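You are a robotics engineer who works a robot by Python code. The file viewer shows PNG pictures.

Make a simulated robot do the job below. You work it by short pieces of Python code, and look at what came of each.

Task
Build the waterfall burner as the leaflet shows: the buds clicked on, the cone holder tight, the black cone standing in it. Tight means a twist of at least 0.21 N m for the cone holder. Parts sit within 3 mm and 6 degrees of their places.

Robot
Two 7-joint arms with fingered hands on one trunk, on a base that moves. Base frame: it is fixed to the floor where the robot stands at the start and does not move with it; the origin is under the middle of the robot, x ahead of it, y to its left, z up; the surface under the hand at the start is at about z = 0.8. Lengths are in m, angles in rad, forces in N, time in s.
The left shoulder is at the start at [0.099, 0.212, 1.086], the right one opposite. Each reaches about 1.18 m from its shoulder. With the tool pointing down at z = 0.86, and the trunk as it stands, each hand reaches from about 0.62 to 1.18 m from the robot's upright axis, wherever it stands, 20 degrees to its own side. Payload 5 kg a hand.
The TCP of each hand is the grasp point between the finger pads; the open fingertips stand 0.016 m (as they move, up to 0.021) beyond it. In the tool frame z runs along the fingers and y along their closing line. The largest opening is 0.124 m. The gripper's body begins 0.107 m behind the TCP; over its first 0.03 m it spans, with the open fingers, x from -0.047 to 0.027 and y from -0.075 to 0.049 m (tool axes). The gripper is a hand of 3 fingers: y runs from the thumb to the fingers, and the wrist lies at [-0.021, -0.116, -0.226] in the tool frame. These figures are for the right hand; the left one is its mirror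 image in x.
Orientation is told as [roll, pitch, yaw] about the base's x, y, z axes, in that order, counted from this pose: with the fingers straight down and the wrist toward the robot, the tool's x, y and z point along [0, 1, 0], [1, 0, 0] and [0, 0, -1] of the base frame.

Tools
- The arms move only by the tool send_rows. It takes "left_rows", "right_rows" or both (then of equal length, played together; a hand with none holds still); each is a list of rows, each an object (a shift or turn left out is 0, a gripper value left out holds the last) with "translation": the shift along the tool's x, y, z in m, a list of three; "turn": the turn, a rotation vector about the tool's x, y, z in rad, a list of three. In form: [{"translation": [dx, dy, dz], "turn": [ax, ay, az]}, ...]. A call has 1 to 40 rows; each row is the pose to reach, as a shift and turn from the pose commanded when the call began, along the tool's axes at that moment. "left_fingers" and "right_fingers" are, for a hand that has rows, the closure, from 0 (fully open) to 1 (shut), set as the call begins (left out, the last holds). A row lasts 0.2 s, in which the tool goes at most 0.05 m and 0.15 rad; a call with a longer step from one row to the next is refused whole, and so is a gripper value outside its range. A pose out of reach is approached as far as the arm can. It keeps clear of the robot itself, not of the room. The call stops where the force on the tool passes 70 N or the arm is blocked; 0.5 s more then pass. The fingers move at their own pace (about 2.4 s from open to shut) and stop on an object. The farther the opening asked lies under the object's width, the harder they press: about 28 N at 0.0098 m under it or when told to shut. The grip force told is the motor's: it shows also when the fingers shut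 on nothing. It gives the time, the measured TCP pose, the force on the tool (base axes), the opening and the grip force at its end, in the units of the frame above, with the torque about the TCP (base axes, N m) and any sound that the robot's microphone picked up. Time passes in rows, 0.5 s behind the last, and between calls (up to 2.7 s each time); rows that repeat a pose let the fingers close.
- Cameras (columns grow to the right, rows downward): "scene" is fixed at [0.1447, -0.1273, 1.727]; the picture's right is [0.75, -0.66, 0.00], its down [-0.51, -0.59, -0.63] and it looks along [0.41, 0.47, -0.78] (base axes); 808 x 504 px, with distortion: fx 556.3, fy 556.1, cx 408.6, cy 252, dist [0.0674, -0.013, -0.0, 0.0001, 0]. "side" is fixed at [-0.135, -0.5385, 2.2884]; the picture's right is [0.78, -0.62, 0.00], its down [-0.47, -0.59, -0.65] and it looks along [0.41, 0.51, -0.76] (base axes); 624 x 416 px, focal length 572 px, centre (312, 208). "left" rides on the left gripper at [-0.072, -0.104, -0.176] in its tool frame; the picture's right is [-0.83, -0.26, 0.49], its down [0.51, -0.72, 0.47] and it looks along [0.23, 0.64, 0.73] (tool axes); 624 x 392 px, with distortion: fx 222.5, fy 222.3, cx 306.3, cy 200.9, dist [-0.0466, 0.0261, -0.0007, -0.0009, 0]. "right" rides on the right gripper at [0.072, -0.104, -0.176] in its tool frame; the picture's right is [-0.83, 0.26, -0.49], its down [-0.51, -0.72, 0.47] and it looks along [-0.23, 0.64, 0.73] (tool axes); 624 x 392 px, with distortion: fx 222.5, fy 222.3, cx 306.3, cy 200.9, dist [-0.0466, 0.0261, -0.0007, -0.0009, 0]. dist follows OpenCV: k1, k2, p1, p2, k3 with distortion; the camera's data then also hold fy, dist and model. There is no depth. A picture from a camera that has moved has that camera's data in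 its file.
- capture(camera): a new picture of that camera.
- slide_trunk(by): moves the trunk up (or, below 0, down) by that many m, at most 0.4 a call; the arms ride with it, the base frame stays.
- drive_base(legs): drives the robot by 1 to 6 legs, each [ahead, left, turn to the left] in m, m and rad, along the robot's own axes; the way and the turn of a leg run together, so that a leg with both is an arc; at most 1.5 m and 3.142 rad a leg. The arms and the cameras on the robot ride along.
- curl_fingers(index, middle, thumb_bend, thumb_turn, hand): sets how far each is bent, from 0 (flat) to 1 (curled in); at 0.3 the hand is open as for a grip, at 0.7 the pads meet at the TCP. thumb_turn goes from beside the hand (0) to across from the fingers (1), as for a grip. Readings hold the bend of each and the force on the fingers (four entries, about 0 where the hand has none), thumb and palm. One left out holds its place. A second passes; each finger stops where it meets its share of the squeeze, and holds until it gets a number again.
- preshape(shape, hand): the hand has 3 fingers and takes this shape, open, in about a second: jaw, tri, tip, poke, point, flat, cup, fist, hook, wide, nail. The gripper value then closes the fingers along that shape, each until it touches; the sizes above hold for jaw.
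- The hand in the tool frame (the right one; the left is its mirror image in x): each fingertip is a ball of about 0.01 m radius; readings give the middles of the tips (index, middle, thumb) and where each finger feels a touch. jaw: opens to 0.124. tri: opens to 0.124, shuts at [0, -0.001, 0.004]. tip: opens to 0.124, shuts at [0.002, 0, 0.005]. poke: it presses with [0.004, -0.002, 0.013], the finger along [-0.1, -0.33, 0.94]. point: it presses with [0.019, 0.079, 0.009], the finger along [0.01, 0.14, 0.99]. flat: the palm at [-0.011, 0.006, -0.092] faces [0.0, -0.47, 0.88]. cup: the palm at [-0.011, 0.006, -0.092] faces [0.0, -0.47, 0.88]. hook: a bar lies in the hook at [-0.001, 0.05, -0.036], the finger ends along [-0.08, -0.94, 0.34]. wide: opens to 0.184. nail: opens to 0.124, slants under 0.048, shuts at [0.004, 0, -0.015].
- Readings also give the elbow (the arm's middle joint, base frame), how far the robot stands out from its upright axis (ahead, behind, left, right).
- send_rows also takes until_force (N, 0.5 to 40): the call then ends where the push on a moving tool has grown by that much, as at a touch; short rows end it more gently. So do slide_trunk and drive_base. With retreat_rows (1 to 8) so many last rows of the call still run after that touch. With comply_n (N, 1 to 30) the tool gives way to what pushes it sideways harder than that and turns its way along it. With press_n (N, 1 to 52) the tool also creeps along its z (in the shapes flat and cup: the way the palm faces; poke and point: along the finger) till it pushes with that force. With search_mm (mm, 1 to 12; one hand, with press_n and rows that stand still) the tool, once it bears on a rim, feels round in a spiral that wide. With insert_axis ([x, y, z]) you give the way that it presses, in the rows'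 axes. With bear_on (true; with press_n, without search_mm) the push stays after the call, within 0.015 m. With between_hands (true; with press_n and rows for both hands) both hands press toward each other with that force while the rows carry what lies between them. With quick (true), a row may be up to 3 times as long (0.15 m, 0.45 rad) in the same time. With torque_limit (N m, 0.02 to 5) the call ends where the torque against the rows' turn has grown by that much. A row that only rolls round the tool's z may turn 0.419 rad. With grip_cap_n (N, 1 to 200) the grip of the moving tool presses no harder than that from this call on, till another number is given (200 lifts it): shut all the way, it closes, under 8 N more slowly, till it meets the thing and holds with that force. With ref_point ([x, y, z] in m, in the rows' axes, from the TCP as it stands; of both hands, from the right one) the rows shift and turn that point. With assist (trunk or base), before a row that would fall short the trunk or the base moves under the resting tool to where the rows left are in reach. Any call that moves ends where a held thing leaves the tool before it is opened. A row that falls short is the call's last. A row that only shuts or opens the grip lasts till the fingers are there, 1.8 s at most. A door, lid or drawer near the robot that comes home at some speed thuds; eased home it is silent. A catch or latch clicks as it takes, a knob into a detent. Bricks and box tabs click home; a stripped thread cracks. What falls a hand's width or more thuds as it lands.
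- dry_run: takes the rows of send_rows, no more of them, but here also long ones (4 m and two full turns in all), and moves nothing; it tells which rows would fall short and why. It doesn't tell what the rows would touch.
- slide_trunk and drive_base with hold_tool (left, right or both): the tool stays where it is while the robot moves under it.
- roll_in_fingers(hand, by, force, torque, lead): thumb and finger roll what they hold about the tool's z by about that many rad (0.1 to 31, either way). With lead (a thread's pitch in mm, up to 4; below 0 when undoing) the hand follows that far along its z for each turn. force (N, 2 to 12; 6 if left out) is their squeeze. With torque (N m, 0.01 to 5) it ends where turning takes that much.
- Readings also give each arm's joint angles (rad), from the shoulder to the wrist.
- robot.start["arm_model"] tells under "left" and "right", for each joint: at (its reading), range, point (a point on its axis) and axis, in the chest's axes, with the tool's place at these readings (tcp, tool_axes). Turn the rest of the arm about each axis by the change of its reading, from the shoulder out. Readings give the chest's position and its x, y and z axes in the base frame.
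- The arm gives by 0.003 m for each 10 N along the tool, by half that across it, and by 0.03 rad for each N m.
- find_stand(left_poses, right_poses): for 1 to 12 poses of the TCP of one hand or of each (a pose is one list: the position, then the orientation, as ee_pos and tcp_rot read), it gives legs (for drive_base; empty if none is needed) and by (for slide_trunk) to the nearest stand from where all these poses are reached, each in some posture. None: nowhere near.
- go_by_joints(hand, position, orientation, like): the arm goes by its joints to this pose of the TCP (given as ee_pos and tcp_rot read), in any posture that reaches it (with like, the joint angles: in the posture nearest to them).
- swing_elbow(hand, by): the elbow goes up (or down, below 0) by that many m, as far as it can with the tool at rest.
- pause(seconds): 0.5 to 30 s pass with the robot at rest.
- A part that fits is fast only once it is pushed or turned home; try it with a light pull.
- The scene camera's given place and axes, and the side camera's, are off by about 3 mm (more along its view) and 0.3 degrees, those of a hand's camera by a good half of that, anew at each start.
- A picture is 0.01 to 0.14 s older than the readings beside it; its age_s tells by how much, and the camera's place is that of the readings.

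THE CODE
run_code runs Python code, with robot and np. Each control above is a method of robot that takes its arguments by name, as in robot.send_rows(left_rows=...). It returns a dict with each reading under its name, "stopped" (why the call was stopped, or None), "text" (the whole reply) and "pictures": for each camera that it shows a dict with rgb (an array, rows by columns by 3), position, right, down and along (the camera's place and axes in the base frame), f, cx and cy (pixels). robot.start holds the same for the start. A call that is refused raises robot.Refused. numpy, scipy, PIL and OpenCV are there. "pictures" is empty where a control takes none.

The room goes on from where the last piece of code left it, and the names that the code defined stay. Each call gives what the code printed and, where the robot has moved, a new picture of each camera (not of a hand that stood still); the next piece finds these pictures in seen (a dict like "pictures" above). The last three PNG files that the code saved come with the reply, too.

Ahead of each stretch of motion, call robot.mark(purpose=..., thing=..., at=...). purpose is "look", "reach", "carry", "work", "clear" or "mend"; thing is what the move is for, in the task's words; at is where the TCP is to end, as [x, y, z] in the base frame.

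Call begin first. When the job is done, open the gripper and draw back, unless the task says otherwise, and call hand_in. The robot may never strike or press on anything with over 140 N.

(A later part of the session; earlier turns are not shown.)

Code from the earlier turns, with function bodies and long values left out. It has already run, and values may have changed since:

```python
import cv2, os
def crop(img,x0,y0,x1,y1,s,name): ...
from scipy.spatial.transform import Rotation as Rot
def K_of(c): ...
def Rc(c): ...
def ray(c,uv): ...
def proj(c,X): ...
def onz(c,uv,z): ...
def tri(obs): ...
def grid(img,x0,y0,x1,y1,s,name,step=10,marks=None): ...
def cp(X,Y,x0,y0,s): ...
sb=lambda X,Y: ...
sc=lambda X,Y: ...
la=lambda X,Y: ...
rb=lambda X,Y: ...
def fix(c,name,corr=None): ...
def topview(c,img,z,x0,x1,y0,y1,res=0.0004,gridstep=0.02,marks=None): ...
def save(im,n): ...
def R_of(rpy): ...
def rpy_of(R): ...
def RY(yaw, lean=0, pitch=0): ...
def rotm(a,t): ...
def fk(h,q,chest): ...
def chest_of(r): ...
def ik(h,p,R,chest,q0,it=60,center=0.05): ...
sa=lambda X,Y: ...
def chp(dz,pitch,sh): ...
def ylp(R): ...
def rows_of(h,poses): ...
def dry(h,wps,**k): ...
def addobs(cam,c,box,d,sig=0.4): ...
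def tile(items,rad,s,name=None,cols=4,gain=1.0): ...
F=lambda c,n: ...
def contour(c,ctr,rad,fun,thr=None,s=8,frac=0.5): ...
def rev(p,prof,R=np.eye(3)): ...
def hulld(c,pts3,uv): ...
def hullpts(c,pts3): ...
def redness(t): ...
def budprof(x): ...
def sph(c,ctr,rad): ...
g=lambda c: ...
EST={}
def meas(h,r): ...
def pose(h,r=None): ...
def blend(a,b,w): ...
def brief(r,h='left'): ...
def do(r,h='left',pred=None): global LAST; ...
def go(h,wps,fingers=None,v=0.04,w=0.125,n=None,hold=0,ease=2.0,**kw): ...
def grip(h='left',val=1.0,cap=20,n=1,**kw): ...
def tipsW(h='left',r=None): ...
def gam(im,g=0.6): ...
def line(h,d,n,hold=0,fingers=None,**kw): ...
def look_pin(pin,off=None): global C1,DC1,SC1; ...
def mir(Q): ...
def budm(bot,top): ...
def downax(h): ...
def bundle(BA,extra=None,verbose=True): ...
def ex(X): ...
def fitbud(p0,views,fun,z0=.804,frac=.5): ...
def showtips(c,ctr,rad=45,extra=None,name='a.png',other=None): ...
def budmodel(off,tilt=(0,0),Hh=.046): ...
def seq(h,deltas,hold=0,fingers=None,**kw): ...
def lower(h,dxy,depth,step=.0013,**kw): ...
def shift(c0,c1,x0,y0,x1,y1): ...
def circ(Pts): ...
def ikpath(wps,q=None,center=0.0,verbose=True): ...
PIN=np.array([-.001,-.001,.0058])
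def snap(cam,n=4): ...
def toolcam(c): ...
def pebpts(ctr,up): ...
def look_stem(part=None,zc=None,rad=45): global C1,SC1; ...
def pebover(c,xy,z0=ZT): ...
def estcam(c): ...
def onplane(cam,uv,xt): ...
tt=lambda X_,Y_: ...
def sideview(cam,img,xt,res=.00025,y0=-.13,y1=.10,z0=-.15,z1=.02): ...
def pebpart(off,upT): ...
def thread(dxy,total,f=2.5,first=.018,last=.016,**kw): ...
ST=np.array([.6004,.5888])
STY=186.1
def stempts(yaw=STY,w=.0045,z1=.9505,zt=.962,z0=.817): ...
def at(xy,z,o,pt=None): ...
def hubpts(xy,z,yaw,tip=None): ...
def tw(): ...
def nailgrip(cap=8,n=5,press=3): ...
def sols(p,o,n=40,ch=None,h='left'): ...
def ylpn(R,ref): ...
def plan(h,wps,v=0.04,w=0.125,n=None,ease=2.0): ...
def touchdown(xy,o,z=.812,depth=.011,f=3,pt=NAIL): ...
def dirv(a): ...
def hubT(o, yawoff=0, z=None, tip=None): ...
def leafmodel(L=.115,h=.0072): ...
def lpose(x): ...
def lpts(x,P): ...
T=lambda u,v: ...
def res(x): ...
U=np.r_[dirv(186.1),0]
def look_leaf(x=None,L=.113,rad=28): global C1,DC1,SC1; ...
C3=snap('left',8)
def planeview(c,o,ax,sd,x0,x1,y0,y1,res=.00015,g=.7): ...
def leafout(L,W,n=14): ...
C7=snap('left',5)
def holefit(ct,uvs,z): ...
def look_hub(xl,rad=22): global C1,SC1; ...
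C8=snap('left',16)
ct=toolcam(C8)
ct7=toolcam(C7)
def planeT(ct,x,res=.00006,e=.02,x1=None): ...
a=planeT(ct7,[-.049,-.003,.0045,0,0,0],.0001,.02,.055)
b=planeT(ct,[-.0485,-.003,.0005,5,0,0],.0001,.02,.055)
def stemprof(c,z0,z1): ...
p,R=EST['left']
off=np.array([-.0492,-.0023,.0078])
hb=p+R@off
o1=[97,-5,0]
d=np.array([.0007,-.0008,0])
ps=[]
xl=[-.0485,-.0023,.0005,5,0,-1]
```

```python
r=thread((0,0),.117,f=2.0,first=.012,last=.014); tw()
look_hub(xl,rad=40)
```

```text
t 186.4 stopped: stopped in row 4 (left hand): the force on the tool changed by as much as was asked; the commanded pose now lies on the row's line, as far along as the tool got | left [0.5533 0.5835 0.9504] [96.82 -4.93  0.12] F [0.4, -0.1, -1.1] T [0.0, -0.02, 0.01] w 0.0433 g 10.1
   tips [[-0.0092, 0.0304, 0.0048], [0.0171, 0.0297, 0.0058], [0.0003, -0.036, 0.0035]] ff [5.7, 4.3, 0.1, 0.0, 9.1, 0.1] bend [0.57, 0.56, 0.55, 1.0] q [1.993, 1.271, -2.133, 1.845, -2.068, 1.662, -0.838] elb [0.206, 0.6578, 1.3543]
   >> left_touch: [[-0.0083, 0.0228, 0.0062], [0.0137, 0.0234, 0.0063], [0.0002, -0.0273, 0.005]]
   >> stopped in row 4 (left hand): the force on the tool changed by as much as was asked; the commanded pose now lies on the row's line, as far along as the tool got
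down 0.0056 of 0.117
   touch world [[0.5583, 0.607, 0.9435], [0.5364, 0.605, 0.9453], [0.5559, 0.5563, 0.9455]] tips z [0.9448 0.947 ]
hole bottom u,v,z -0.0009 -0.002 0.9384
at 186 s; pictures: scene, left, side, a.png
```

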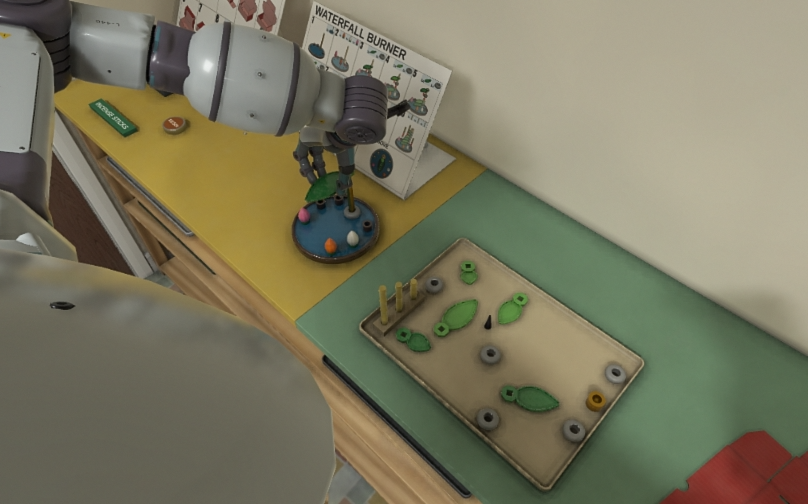

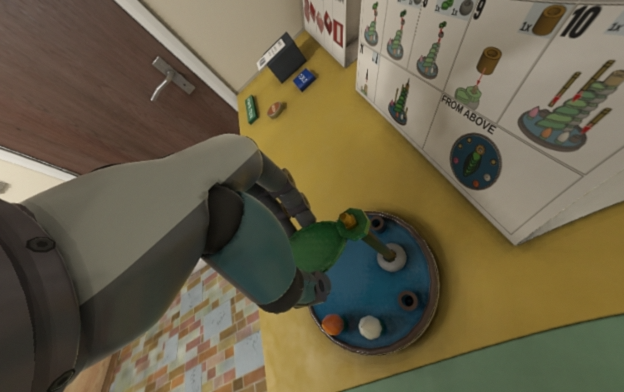

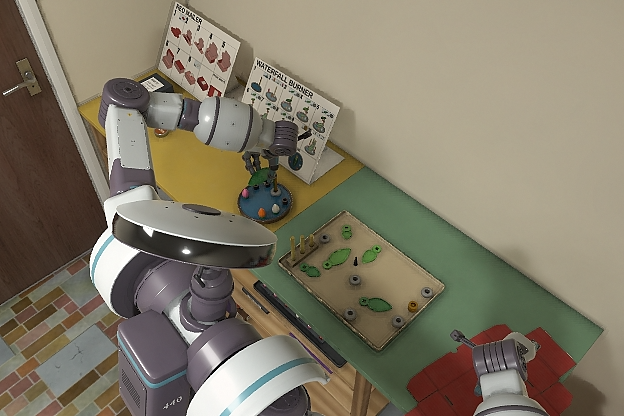

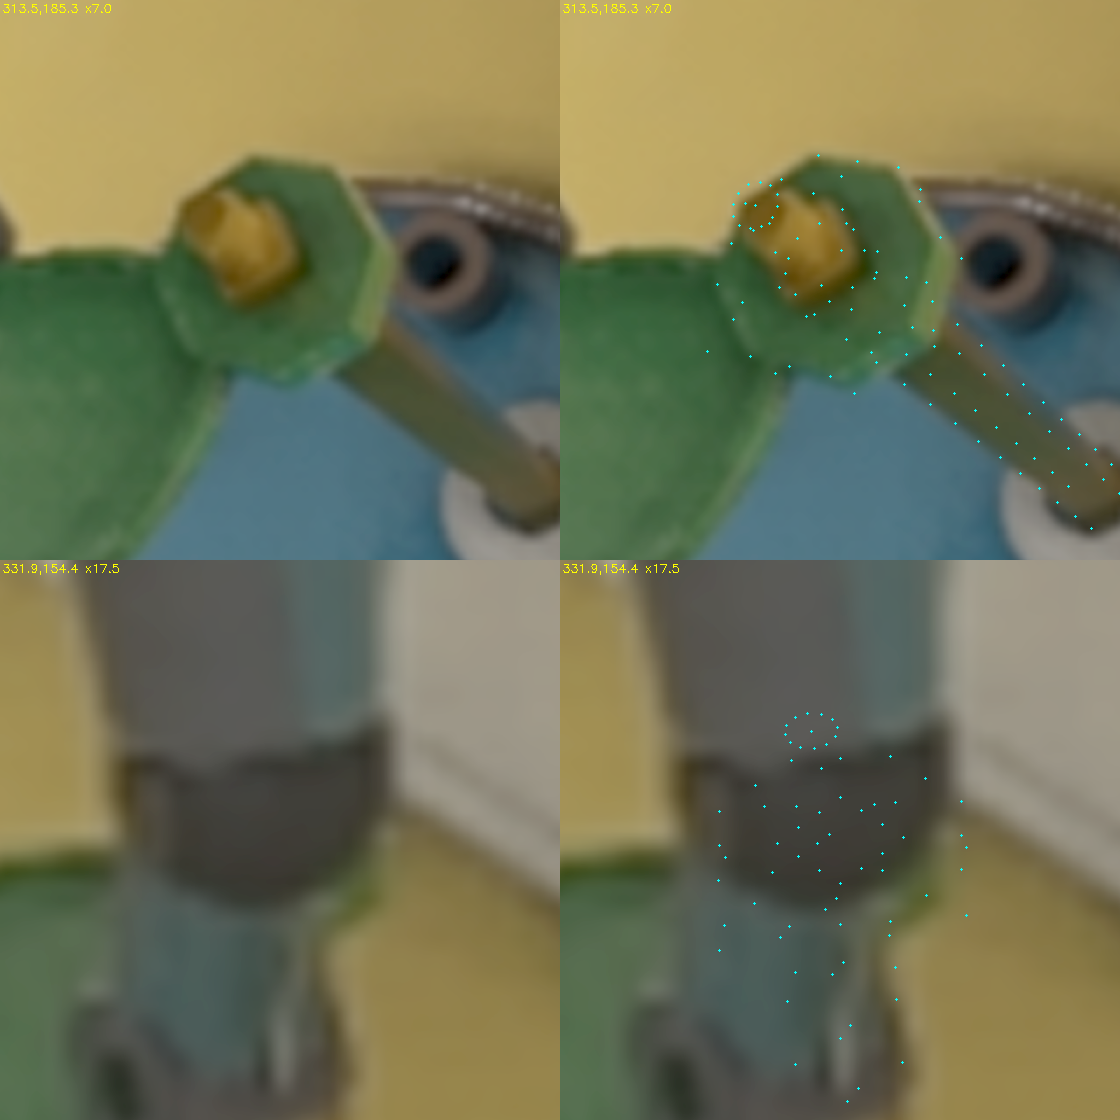

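```python
r=thread((0,0),.111,f=3.0,first=.012,last=.014); tw()
look_hub(xl,rad=40)
```

```text
t 187.8 stopped: stopped in row 4 (left hand): the force on the tool changed by as much as was asked; the commanded pose now lies on the row's line, as far along as the tool got | left [0.5527 0.5838 0.9465] [96.82 -4.93  0.12] F [0.6, -0.3, -0.4] T [-0.01, -0.05, 0.0] w 0.0433 g 10.5
   tips [[-0.0092, 0.0304, 0.0048], [0.0171, 0.0297, 0.0058], [0.0003, -0.036, 0.0035]] ff [5.7, 4.1, 0.0, 0.0, 9.2, 0.0] bend [0.57, 0.56, 0.55, 1.0] q [1.984, 1.267, -2.131, 1.84, -2.07, 1.655, -0.834] elb [0.2064, 0.6601, 1.3511]
   >> left_touch: [[-0.0087, 0.023, 0.0068], [0.0139, 0.0228, 0.0064], [-0.0001, -0.0275, 0.0049]]
   >> stopped in row 4 (left hand): the force on the tool changed by as much as was asked; the commanded pose now lies on the row's line, as far along as the tool got
down 0.0039 of 0.111
   touch world [[0.558, 0.6076, 0.9389], [0.5357, 0.6047, 0.9413], [0.5557, 0.5564, 0.9417]] tips z [0.9409 0.9431]
hole bottom u,v,z -0.0004 -0.0016 0.9345
at 188 s; pictures: scene, left, side, a.png
```

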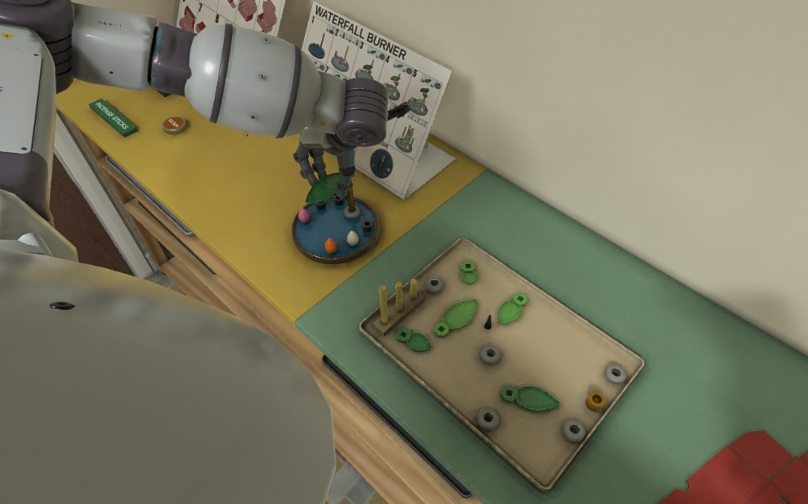

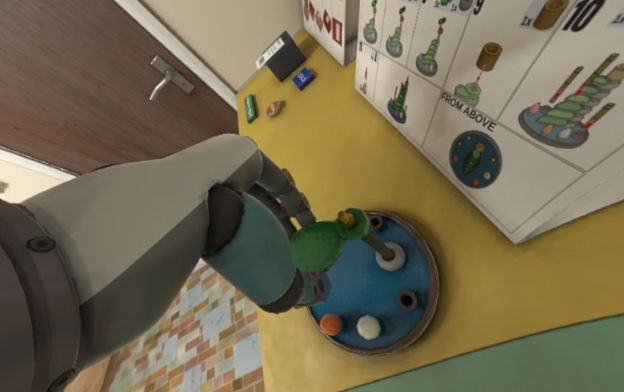

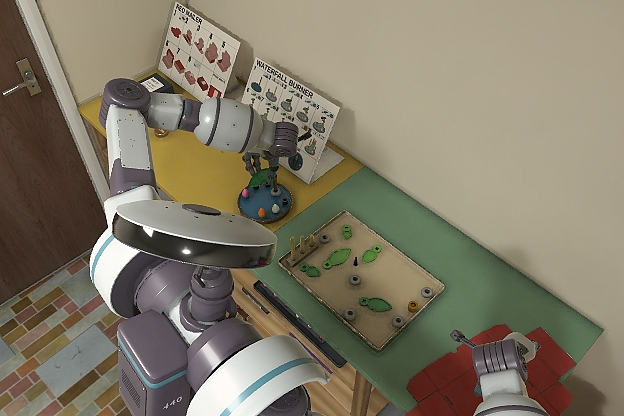

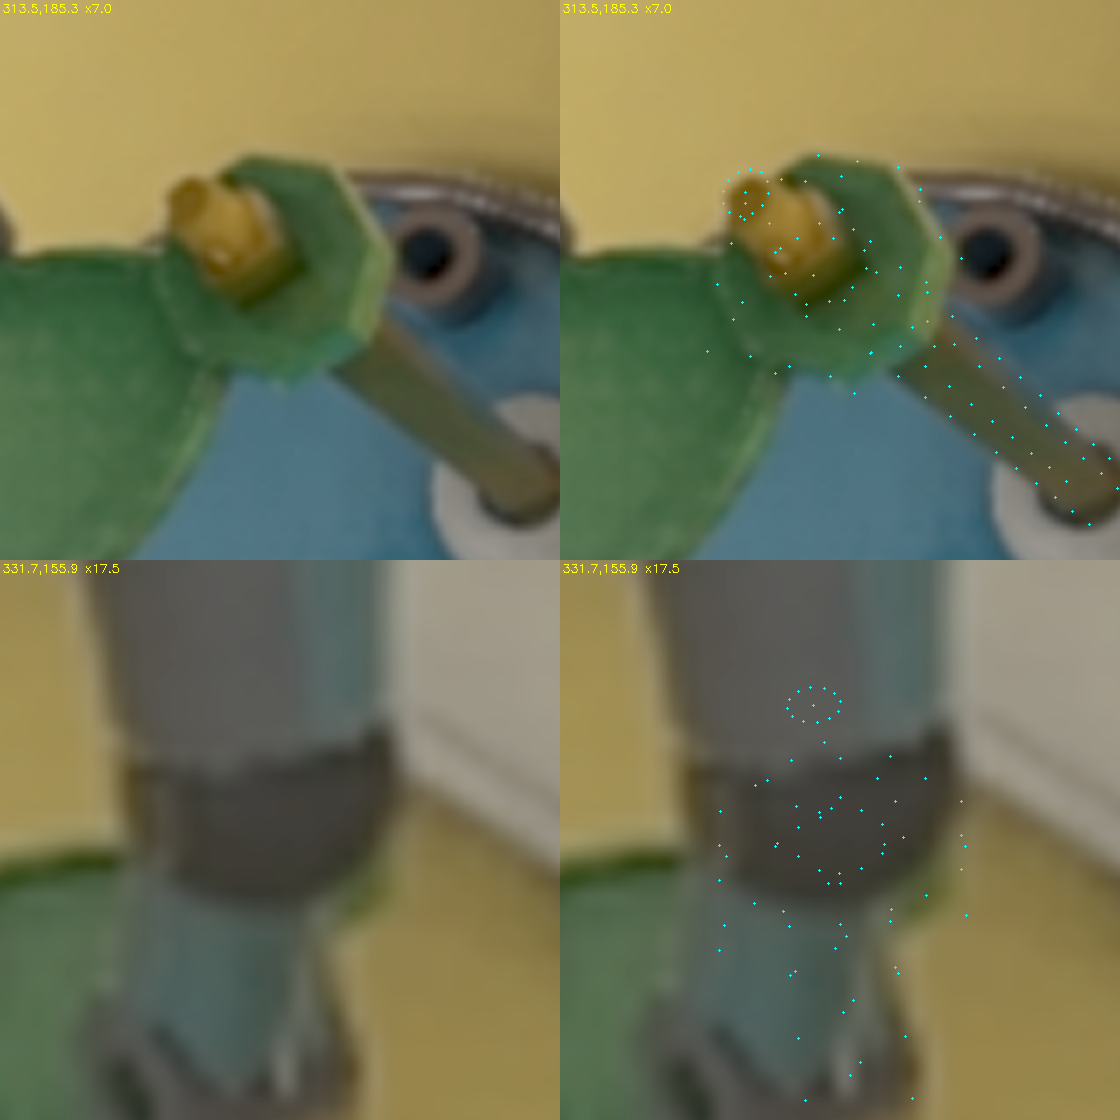

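```python
S9=snap('scene',12); cs=F(S9,'scene'); p,R=EST['left']
def leafW(z,tilt=0,head=186.1,L=.113,W=.0534,roll=0):
    M=np.vstack([leafmodel(L),leafout(L,W)]); return M@RY(head-90,tilt,roll).T+np.r_[ST,z]
zt=0.9345+.0073
its=[(cs,np.r_[ST,zt]+U*.075,leafW(zt,t),26) for t in (0,4,8)]
save(gam(tile(its,26,10,None,cols=3),.65),'a.png')
print(leafW(zt,4)[32])
```

```text
[0.6154 0.5846 0.9356]
at 188 s; pictures: a.png
```

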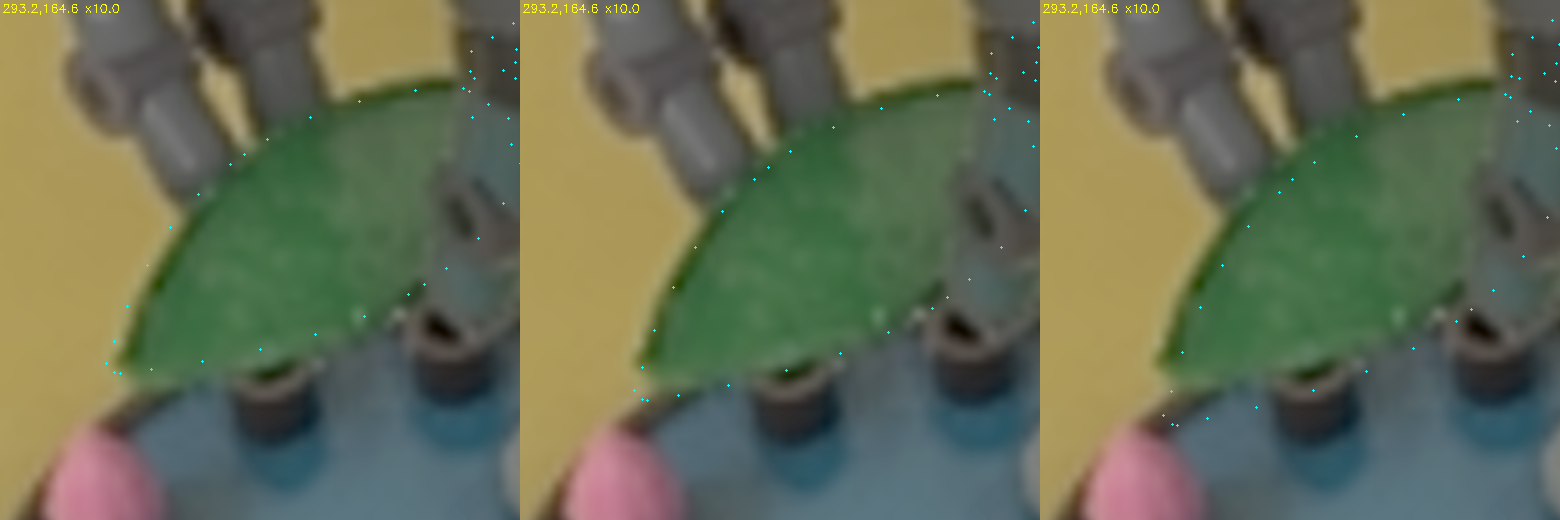

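```python
dx=np.array([.0005,.0004,0])
zs=[.0005,.0015,.003,.005,.0075,.0105]+list(np.arange(.014,.094,.004))+list(np.arange(.094,.1075,.0015))
r=seq('left',[dx-[0,0,z] for z in zs],until_force=4); tw()
look_hub(xl,rad=40)
```

```text
t 190.4 stopped: stopped in row 11 (left hand): the force on the tool changed by as much as was asked; the commanded pose now lies on the row's line, as far along as the tool got | left [0.5529 0.5848 0.9259] [96.82 -4.93  0.12] F [0.5, 1.5, 1.2] T [0.01, -0.03, -0.05] w 0.0436 g 9.9
   tips [[-0.0092, 0.0304, 0.0048], [0.016, 0.0316, 0.0064], [0.0018, -0.0346, 0.0026]] ff [6.5, 4.2, 0.1, 0.1, 9.6, 0.0] bend [0.56, 0.56, 0.55, 1.0] q [1.944, 1.253, -2.133, 1.822, -2.082, 1.621, -0.817] elb [0.2114, 0.6581, 1.3453]
   >> left_touch: [[-0.0072, 0.0228, 0.0056], [0.0138, 0.0233, 0.0062], [0.001, -0.0268, 0.0055]]
   >> stopped in row 11 (left hand): the force on the tool changed by as much as was asked; the commanded pose now lies on the row's line, as far along as the tool got
   touch world [[0.5568, 0.6082, 0.9197], [0.536, 0.6062, 0.9209], [0.5546, 0.558, 0.9206]] tips z [0.9203 0.9235]
hole bottom u,v,z -0.0007 -0.0006 0.9139
at 190 s; pictures: scene, left, side, a.png
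```

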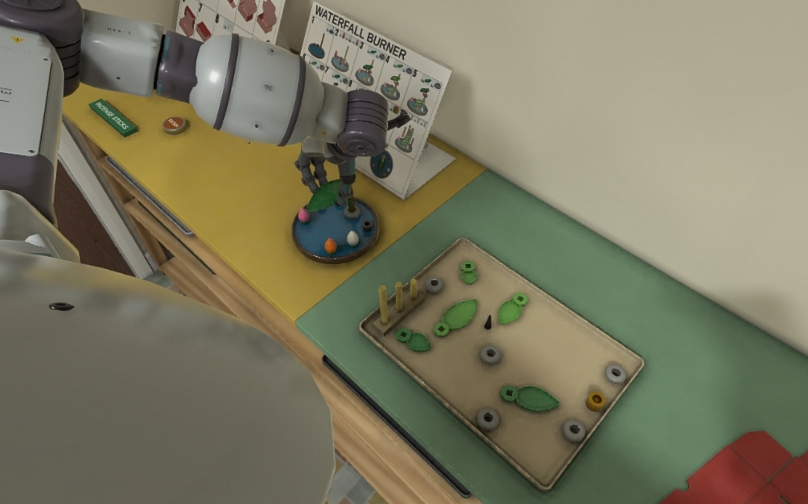

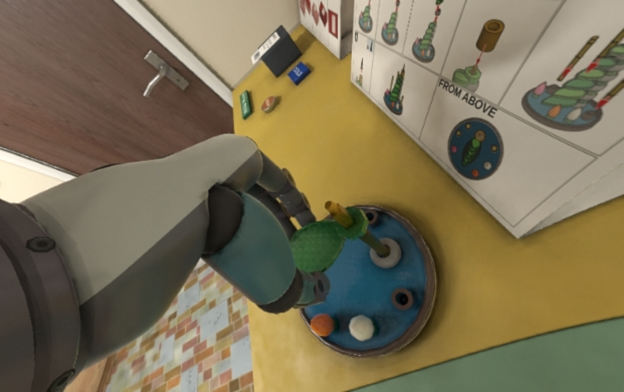

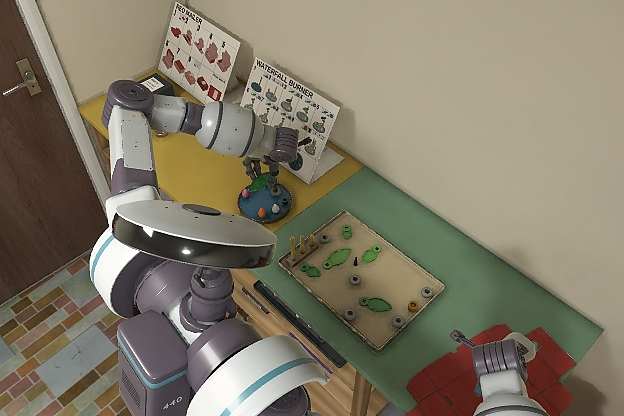

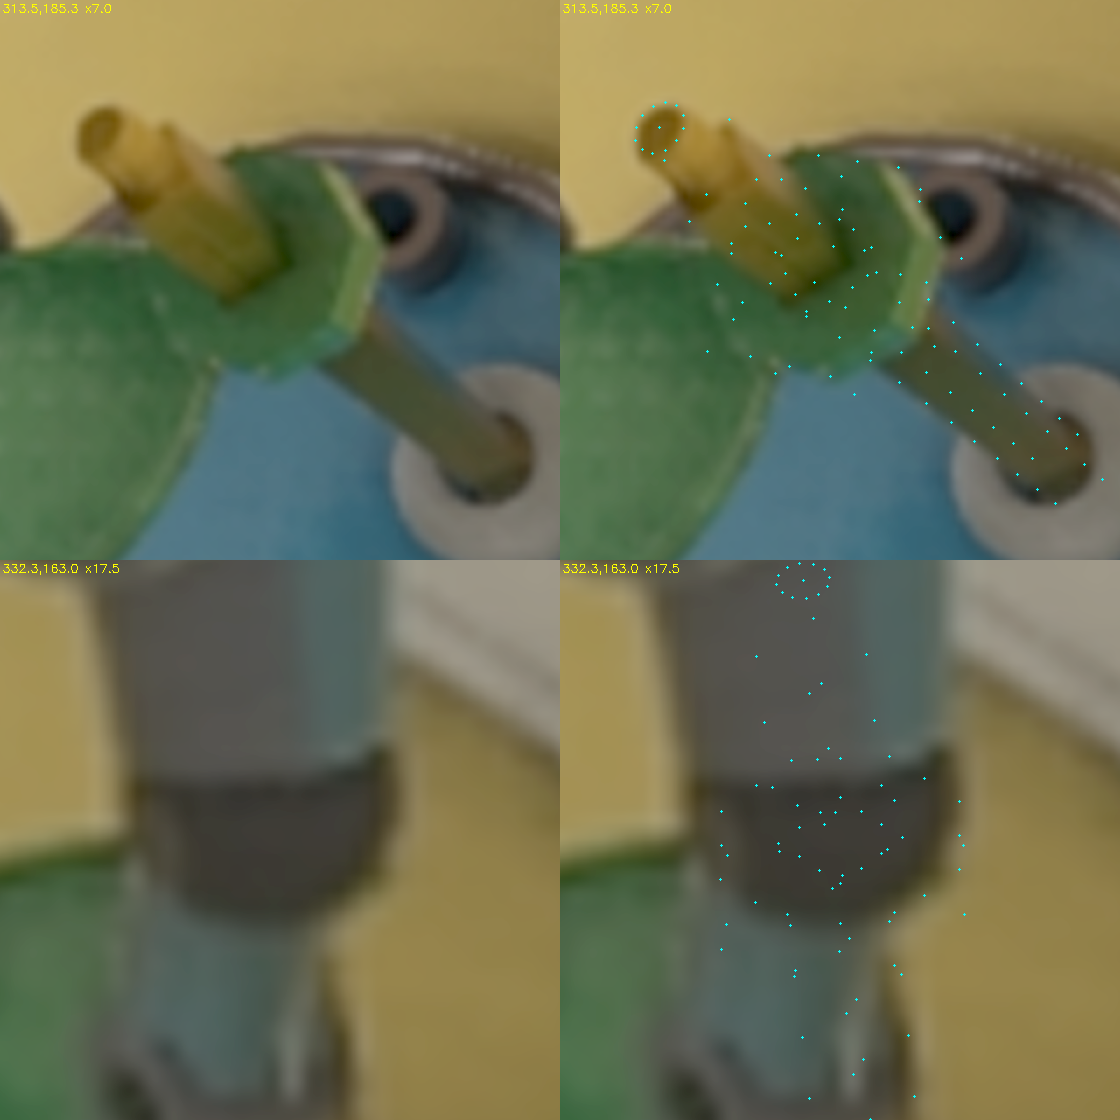

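```python
dx=np.array([.0004,.0017,0])
zs=[.0,.0005,.002,.004,.007,.0105]+list(np.arange(.014,.045,.004))
try:
    r=seq('left',[dx-[0,0,z] for z in zs[:2]]); 
    r=seq('left',[[0,0,-z] for z in zs[2:]],until_force=4.5,comply_n=1.5); tw()
except robot.Refused as e: print(e)
look_hub(xl,rad=40)
```

```text
t 191.2 stopped: None | left [0.5517 0.5864 0.9254] [96.71 -4.93  0.12] F [-1.4, 0.3, 0.8] T [-0.03, -0.05, -0.09] w 0.0435 g 10.2
   tips [[-0.0084, 0.0295, 0.0043], [0.0149, 0.0297, 0.005], [0.0002, -0.0359, 0.0037]] ff [6.3, 3.8, 0.0, 0.0, 9.7, 0.0] bend [0.57, 0.57, 0.55, 1.0] q [1.944, 1.253, -2.133, 1.819, -2.082, 1.62, -0.82] elb [0.2114, 0.6581, 1.3453]
   >> left_touch: [[-0.0069, 0.0228, 0.0043], [0.014, 0.0231, 0.0062], [0.0005, -0.0282, 0.0061]]
t 192.4 stopped: stopped in row 4 (left hand): the force on the tool changed by as much as was asked; the commanded pose now lies on the row's line, as far along as the tool got | left [0.5532 0.5874 0.9241] [96.71 -5.04  0.12] F [-0.5, -0.5, 2.1] T [0.03, -0.03, -0.05] w 0.0441 g 10.5
   tips [[-0.0084, 0.0298, 0.0049], [0.0153, 0.0309, 0.0047], [0.0011, -0.036, 0.0036]] ff [5.8, 4.9, 0.0, 0.1, 10.1, 0.1] bend [0.57, 0.56, 0.56, 1.0] q [1.939, 1.253, -2.129, 1.817, -2.084, 1.618, -0.819] elb [0.2116, 0.6565, 1.3434]
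   >> left_touch: [[-0.0074, 0.0228, 0.0054], [0.0137, 0.0242, 0.006], [0.0011, -0.0274, 0.0051]]
   >> stopped in row 4 (left hand): the force on the tool changed by as much as was asked; the commanded pose now lies on the row's line, as far along as the tool got
   touch world [[0.5574, 0.6108, 0.918], [0.5363, 0.6098, 0.9193], [0.5549, 0.56, 0.9192]] tips z [0.9184 0.9207]
hole bottom u,v,z -0.0012 0.0018 0.912
at 192 s; pictures: scene, side, a.png
```

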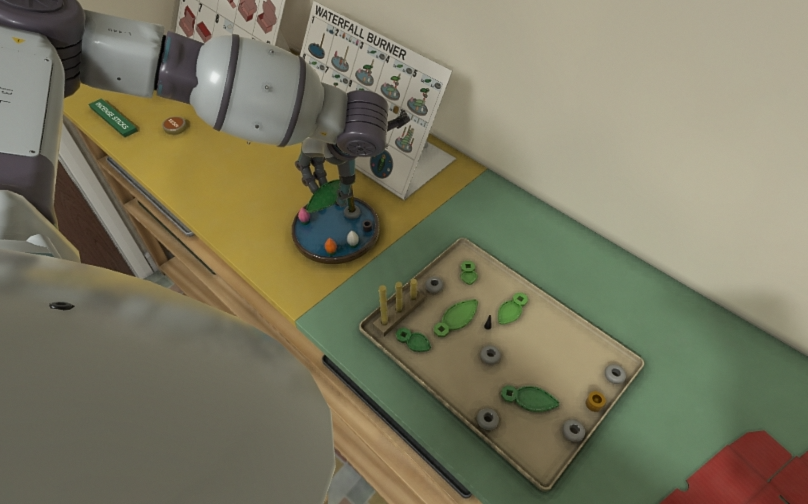

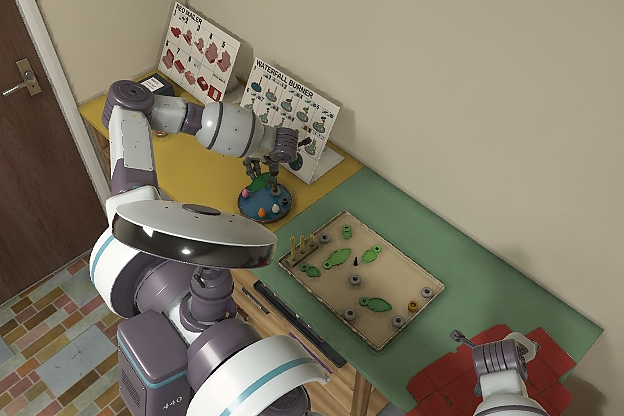

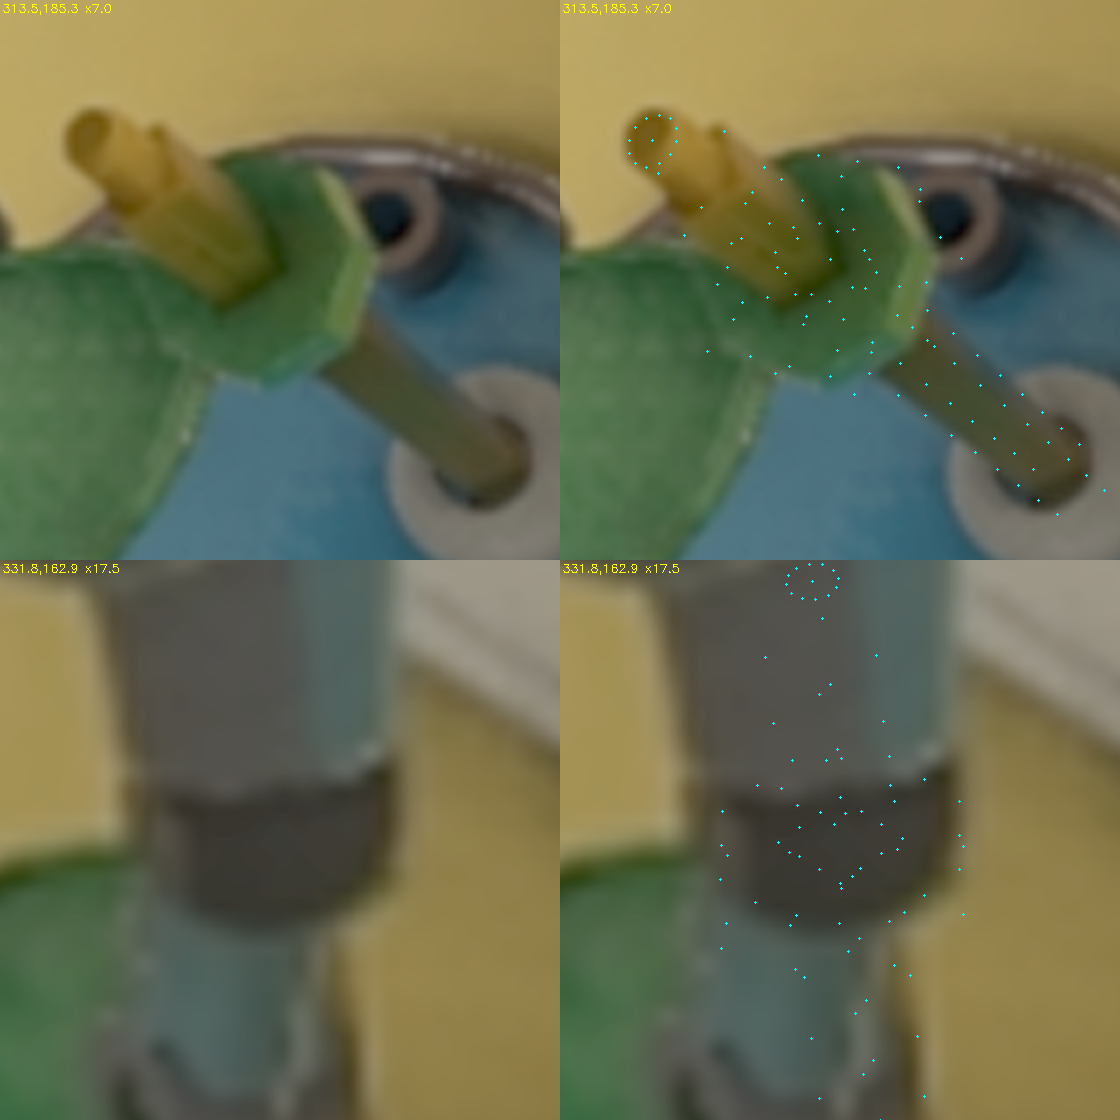

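```python
S9=snap('scene',12); D9=snap('side',12); C9=snap('left',10); cs=F(S9,'scene'); p,R=EST['left']
zt=0.912+.0073
its=[(cs,np.r_[ST,zt]+U*.075,leafW(zt+dz,t),26) for t,dz in ((0,0),(3,.0025),(6,.005))]
save(gam(tile(its,26,10,None,cols=3),.65),'a.png')
a=planeT(toolcam(C8),[-.0485,-.003,.0005,5,0,0],.0001,.02,.055); b=planeT(toolcam(C9),[-.0485,-.003,.0005,5,0,0],.0001,.02,.055)
save(np.hstack([a,b]),'b.png')
```

```text
at 192 s; pictures: a.png, b.png
```

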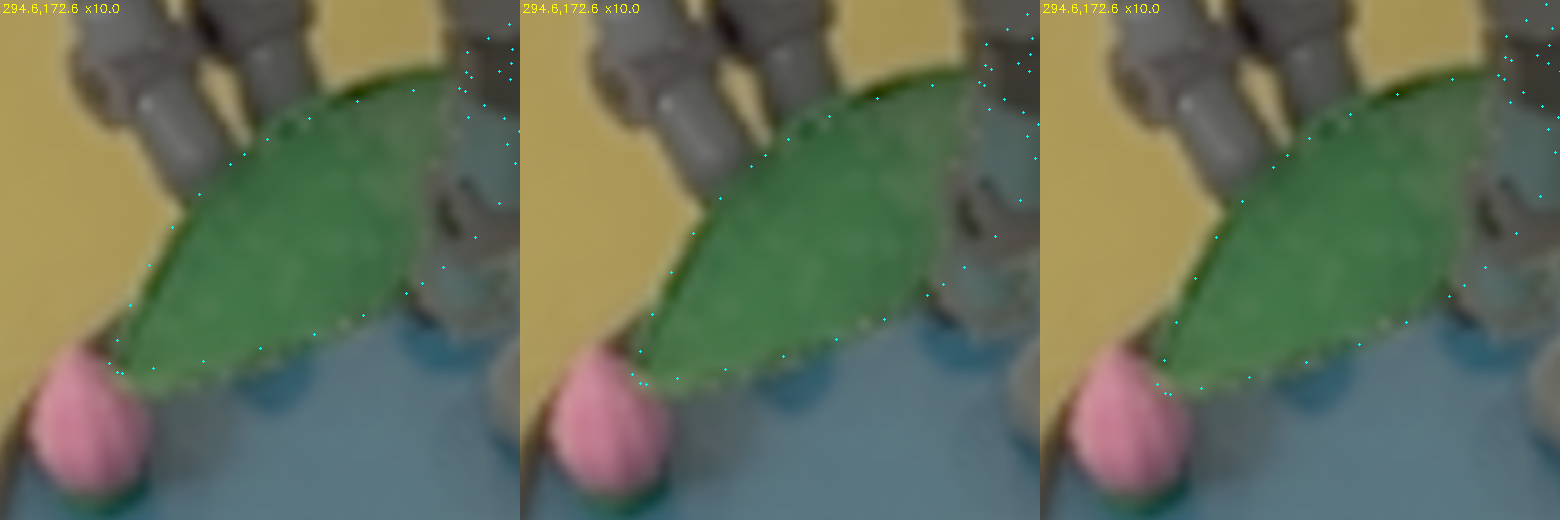

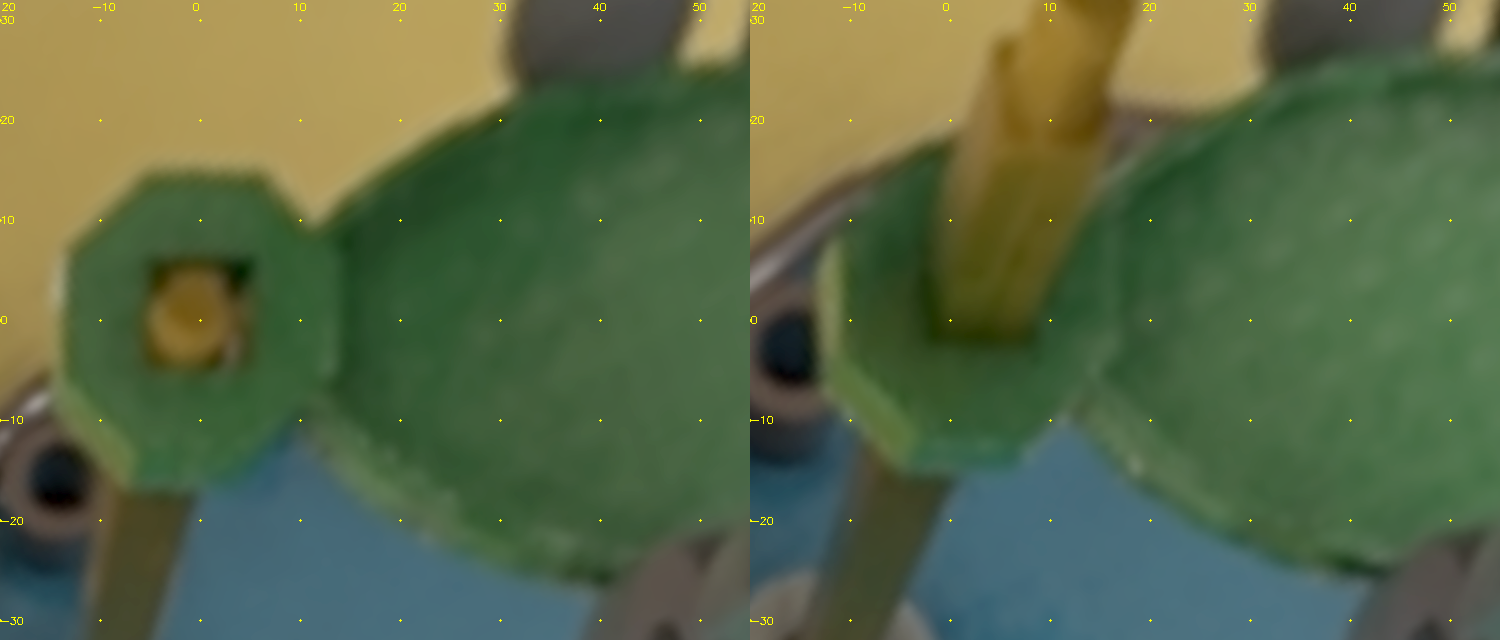

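```python
p,R=EST['left']
hubc=np.r_[ST,.9205]-U*.002
o2=[96.1,22,0]
robot.mark(purpose='mend',thing='largest leaf',at=at(hubc[:2],hubc[2],o2,PIN).round(4).tolist())
r=seq('left',[[0,0,.001],[0,0,.0015]],hold=1,fingers=0.42)
C1=snap('left',3); save(gam(tile([(toolcam(C9),off,None,60),(toolcam(C1),off,None,60)],60,5,None,cols=2),.7),'a.png')
```

```text
t 193.4 stopped: None | left [0.5538 0.5878 0.9246] [96.82 -5.04  0.12] F [-0.6, 0.0, -0.1] T [-0.02, 0.02, -0.06] w 0.0549 g 0.1
   tips [[-0.0093, 0.0365, 0.0055], [0.0143, 0.0382, 0.0063], [0.0013, -0.0404, 0.0037]] ff [0.0, 0.0, 0.0, 0.1, 0.1, 0.1] bend [0.52, 0.52, 0.51, 1.0] q [1.941, 1.253, -2.129, 1.815, -2.082, 1.62, -0.82] elb [0.2116, 0.6565, 1.3434]
at 194 s; pictures: scene, left, side, a.png
```

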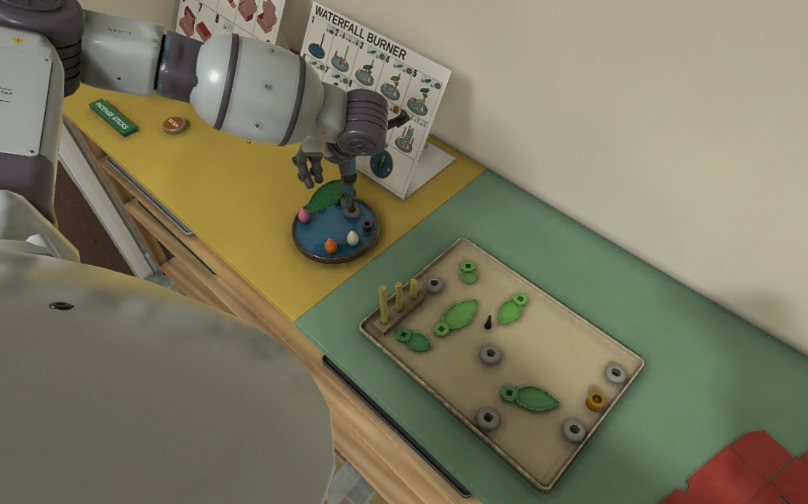

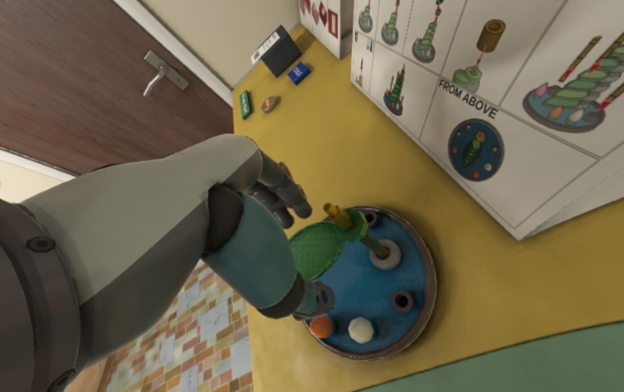

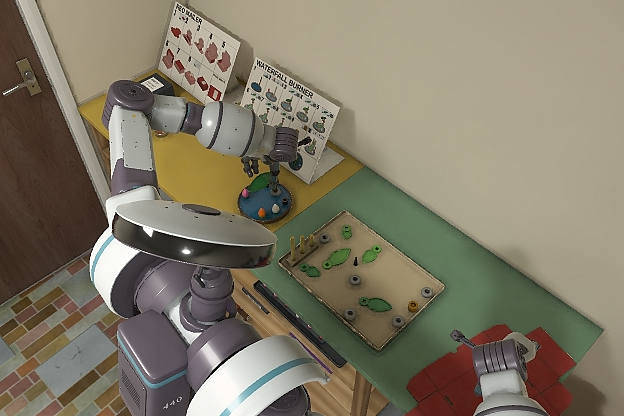

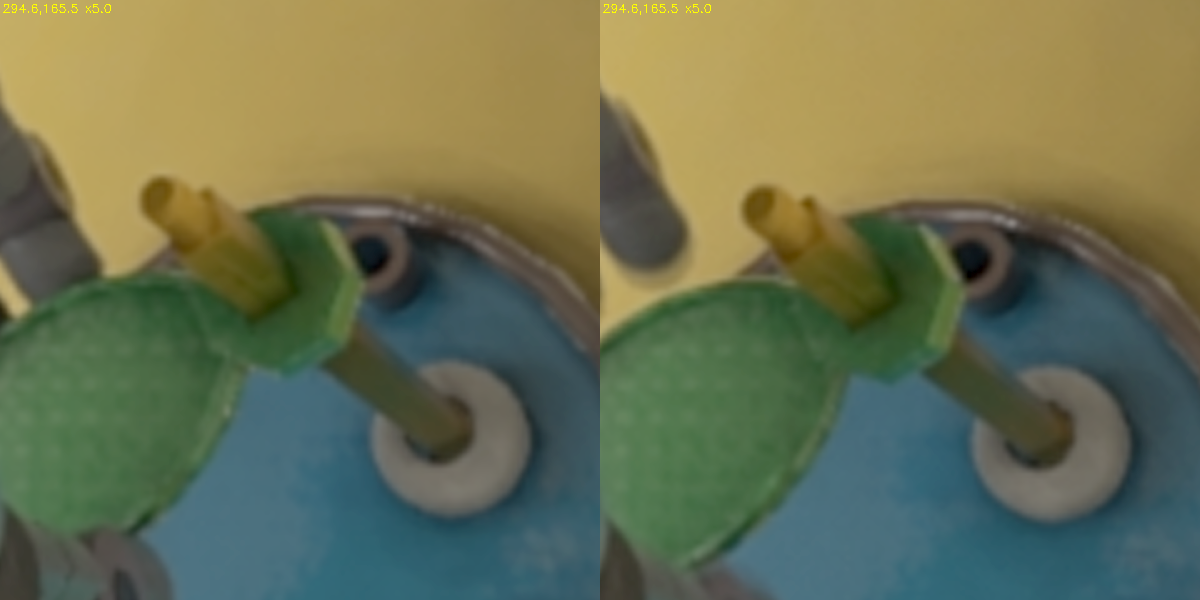

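```python
p,R=EST['left']
pre=np.r_[ST,.962]+U*.026
ikpath([('pre',pre,o2),('hub',at(hubc[:2],.9225,o2,PIN),o2),('seat',at(hubc[:2],.835,[96.1,19,0],PIN),[96.1,19,0])])
r=go('left',[(p+[.003,0,.024],[96.5,3,0]),(pre,o2)],v=.02,w=.11,fingers=0.3)
r=do(robot.preshape(shape='tip',hand='left'))
C1=snap('left',5); SC1=snap('scene',8); cs=F(SC1,'scene'); cl=F(C1,'left')
zt=.9245
save(gam(tile([(cl,np.r_[ST,zt],np.vstack([leafW(zt,6),stempts()]),45),(cs,np.r_[ST,zt]+U*.03,np.vstack([leafW(zt,6),stempts()]),36)],45,7,None,cols=2),.7),'a.png')
```

```text
pre err 0.0000 margin 0.40 [ 1.95  1.41 -2.12  2.04 -2.46  1.47 -0.5 ] elbow [0.14 0.68 1.34]
hub err 0.0000 margin 0.40 [ 1.9   1.34 -2.14  1.94 -2.46  1.4  -0.46] elbow [0.17 0.67 1.34]
seat err 0.0000 margin 0.38 [ 1.78  1.23 -2.19  1.82 -2.47  1.3  -0.38] elbow [0.22 0.65 1.31]
t 195.5 stopped: None | left [0.5756 0.5835 0.961 ] [95.94 22.12  0.06] F [-0.1, 0.3, 0.1] T [0.01, -0.03, -0.01] w 0.0857 g 0.1
   tips [[-0.0083, 0.0527, 0.0047], [0.0157, 0.0537, 0.005], [-0.0003, -0.0536, 0.0042]] ff [0.0, 0.0, 0.1, 0.1, 0.0, 0.0] bend [0.42, 0.42, 0.43, 0.99] q [1.923, 1.414, -2.093, 2.039, -2.463, 1.475, -0.503] elb [0.1392, 0.6781, 1.3372]
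t 196.4 stopped: None | left [0.5754 0.5835 0.961 ] [95.94 22.12  0.06] F [0.4, -0.2, -0.6] T [0.04, 0.01, 0.0] w 0.1122 g 0.1
   tips [[-0.0007, 0.0701, 0.0036], [0.0138, -0.0036, -0.0511], [0.0, -0.0714, 0.0023]] ff [0.0, 0.0, 0.0, 0.0, 0.1, 0.1] bend [0.31, 0.9, 0.33, 0.97] q [1.923, 1.414, -2.093, 2.039, -2.463, 1.475, -0.503] elb [0.1392, 0.6781, 1.3372]
at 198 s; pictures: scene, left, side, a.png
```

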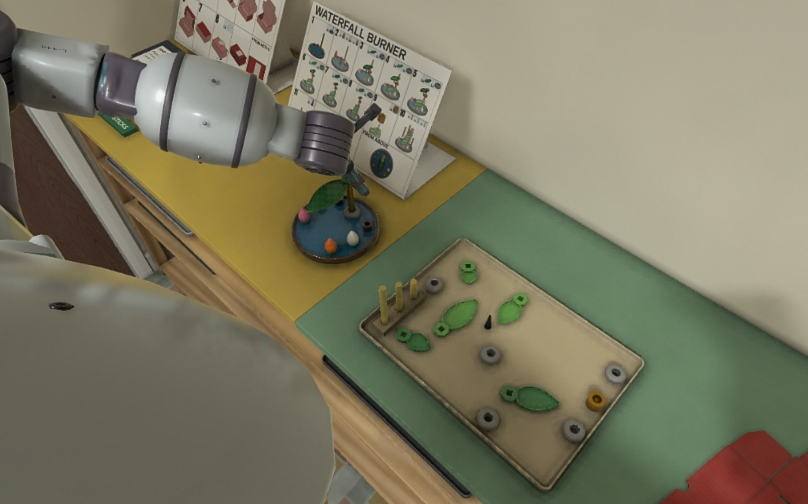

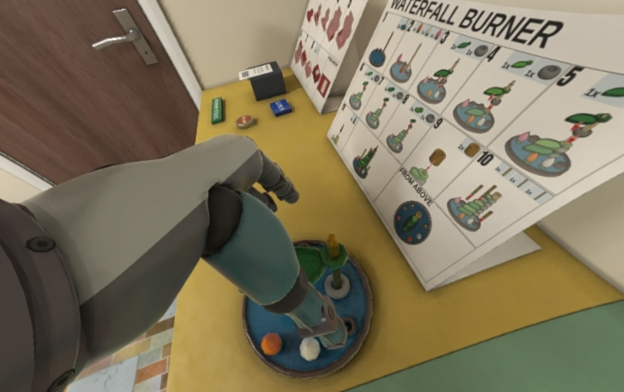

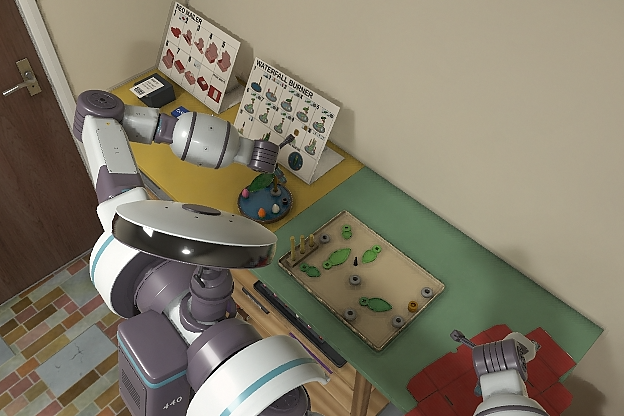

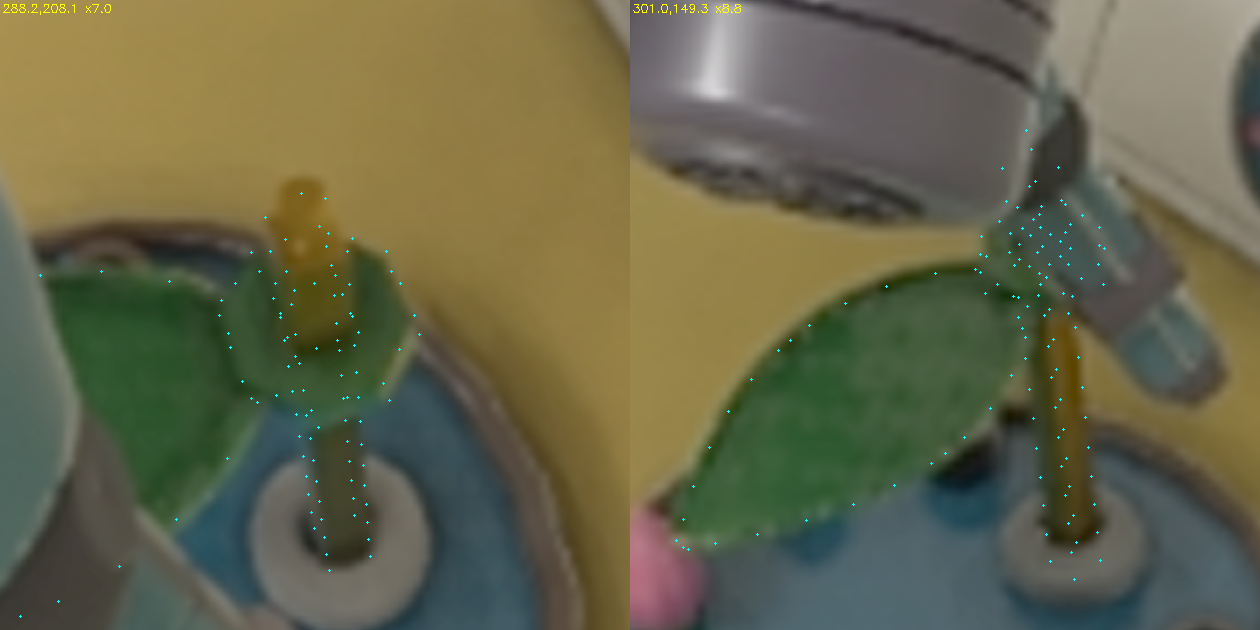

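```python
tgt=at(hubc[:2]+[0,.0003],.9215,o2,PIN)
r=go('left',[(tgt+U*.008+[0,0,.016],o2),(tgt,o2)],v=.008,fingers=0.66,hold=0)
print(tipsW()-np.r_[ST,0])
r=grip('left',1.0,cap=12,n=4); tw()
C1=snap('left',5); cl=F(C1,'left')
save(gam(tile([(cl,np.r_[ST,zt],np.vstack([leafW(.9235,6),stempts()]),45),(cl,np.r_[ST,zt],None,45)],45,7,None,cols=2),.7),'a.png')
```

```text
t 201.6 stopped: None | left [0.5982 0.5909 0.9266] [96.39 22.06  0.06] F [-0.7, 0.4, 0.4] T [0.03, -0.01, 0.04] w 0.0421 g 0.0
   tips [[-0.001, 0.0288, 0.0054], [0.0134, -0.0052, -0.0567], [0.0, -0.0308, 0.0024]] ff [0.1, 0.0, 0.1, 0.1, 0.1, 0.1] bend [0.57, 0.93, 0.56, 1.0] q [1.93, 1.339, -2.166, 1.948, -2.459, 1.405, -0.45] elb [0.1726, 0.6666, 1.3345]
[[-0.0019  0.0306  0.9219]
 [-0.0346 -0.0072  0.9741]
 [ 0.0025 -0.0289  0.9243]]
t 204.0 stopped: None | left [0.5981 0.591  0.9264] [96.39 22.06  0.06] F [-0.7, -0.1, -1.0] T [-0.03, 0.0, 0.03] w 0.0239 g 11.9
   tips [[-0.0022, 0.0178, 0.0047], [0.0128, -0.004, -0.0686], [0.0009, -0.024, 0.0033]] ff [10.0, 0.0, 0.0, 0.0, 10.3, 0.0] bend [0.64, 1.0, 0.61, 1.0] q [1.93, 1.339, -2.166, 1.946, -2.459, 1.407, -0.45] elb [0.1726, 0.6666, 1.3345]
   >> left_mean force: [-0.22, -0.14, 0.07]
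   >> left_touch: [[-0.0023, 0.0124, 0.0047], -, [-0.0001, -0.0158, 0.0039]]
   touch world [[0.6009, 0.6035, 0.923], None, [0.6017, 0.5752, 0.9229]] tips z [0.9229 0.9231]
at 204 s; pictures: scene, left, side, a.png
```

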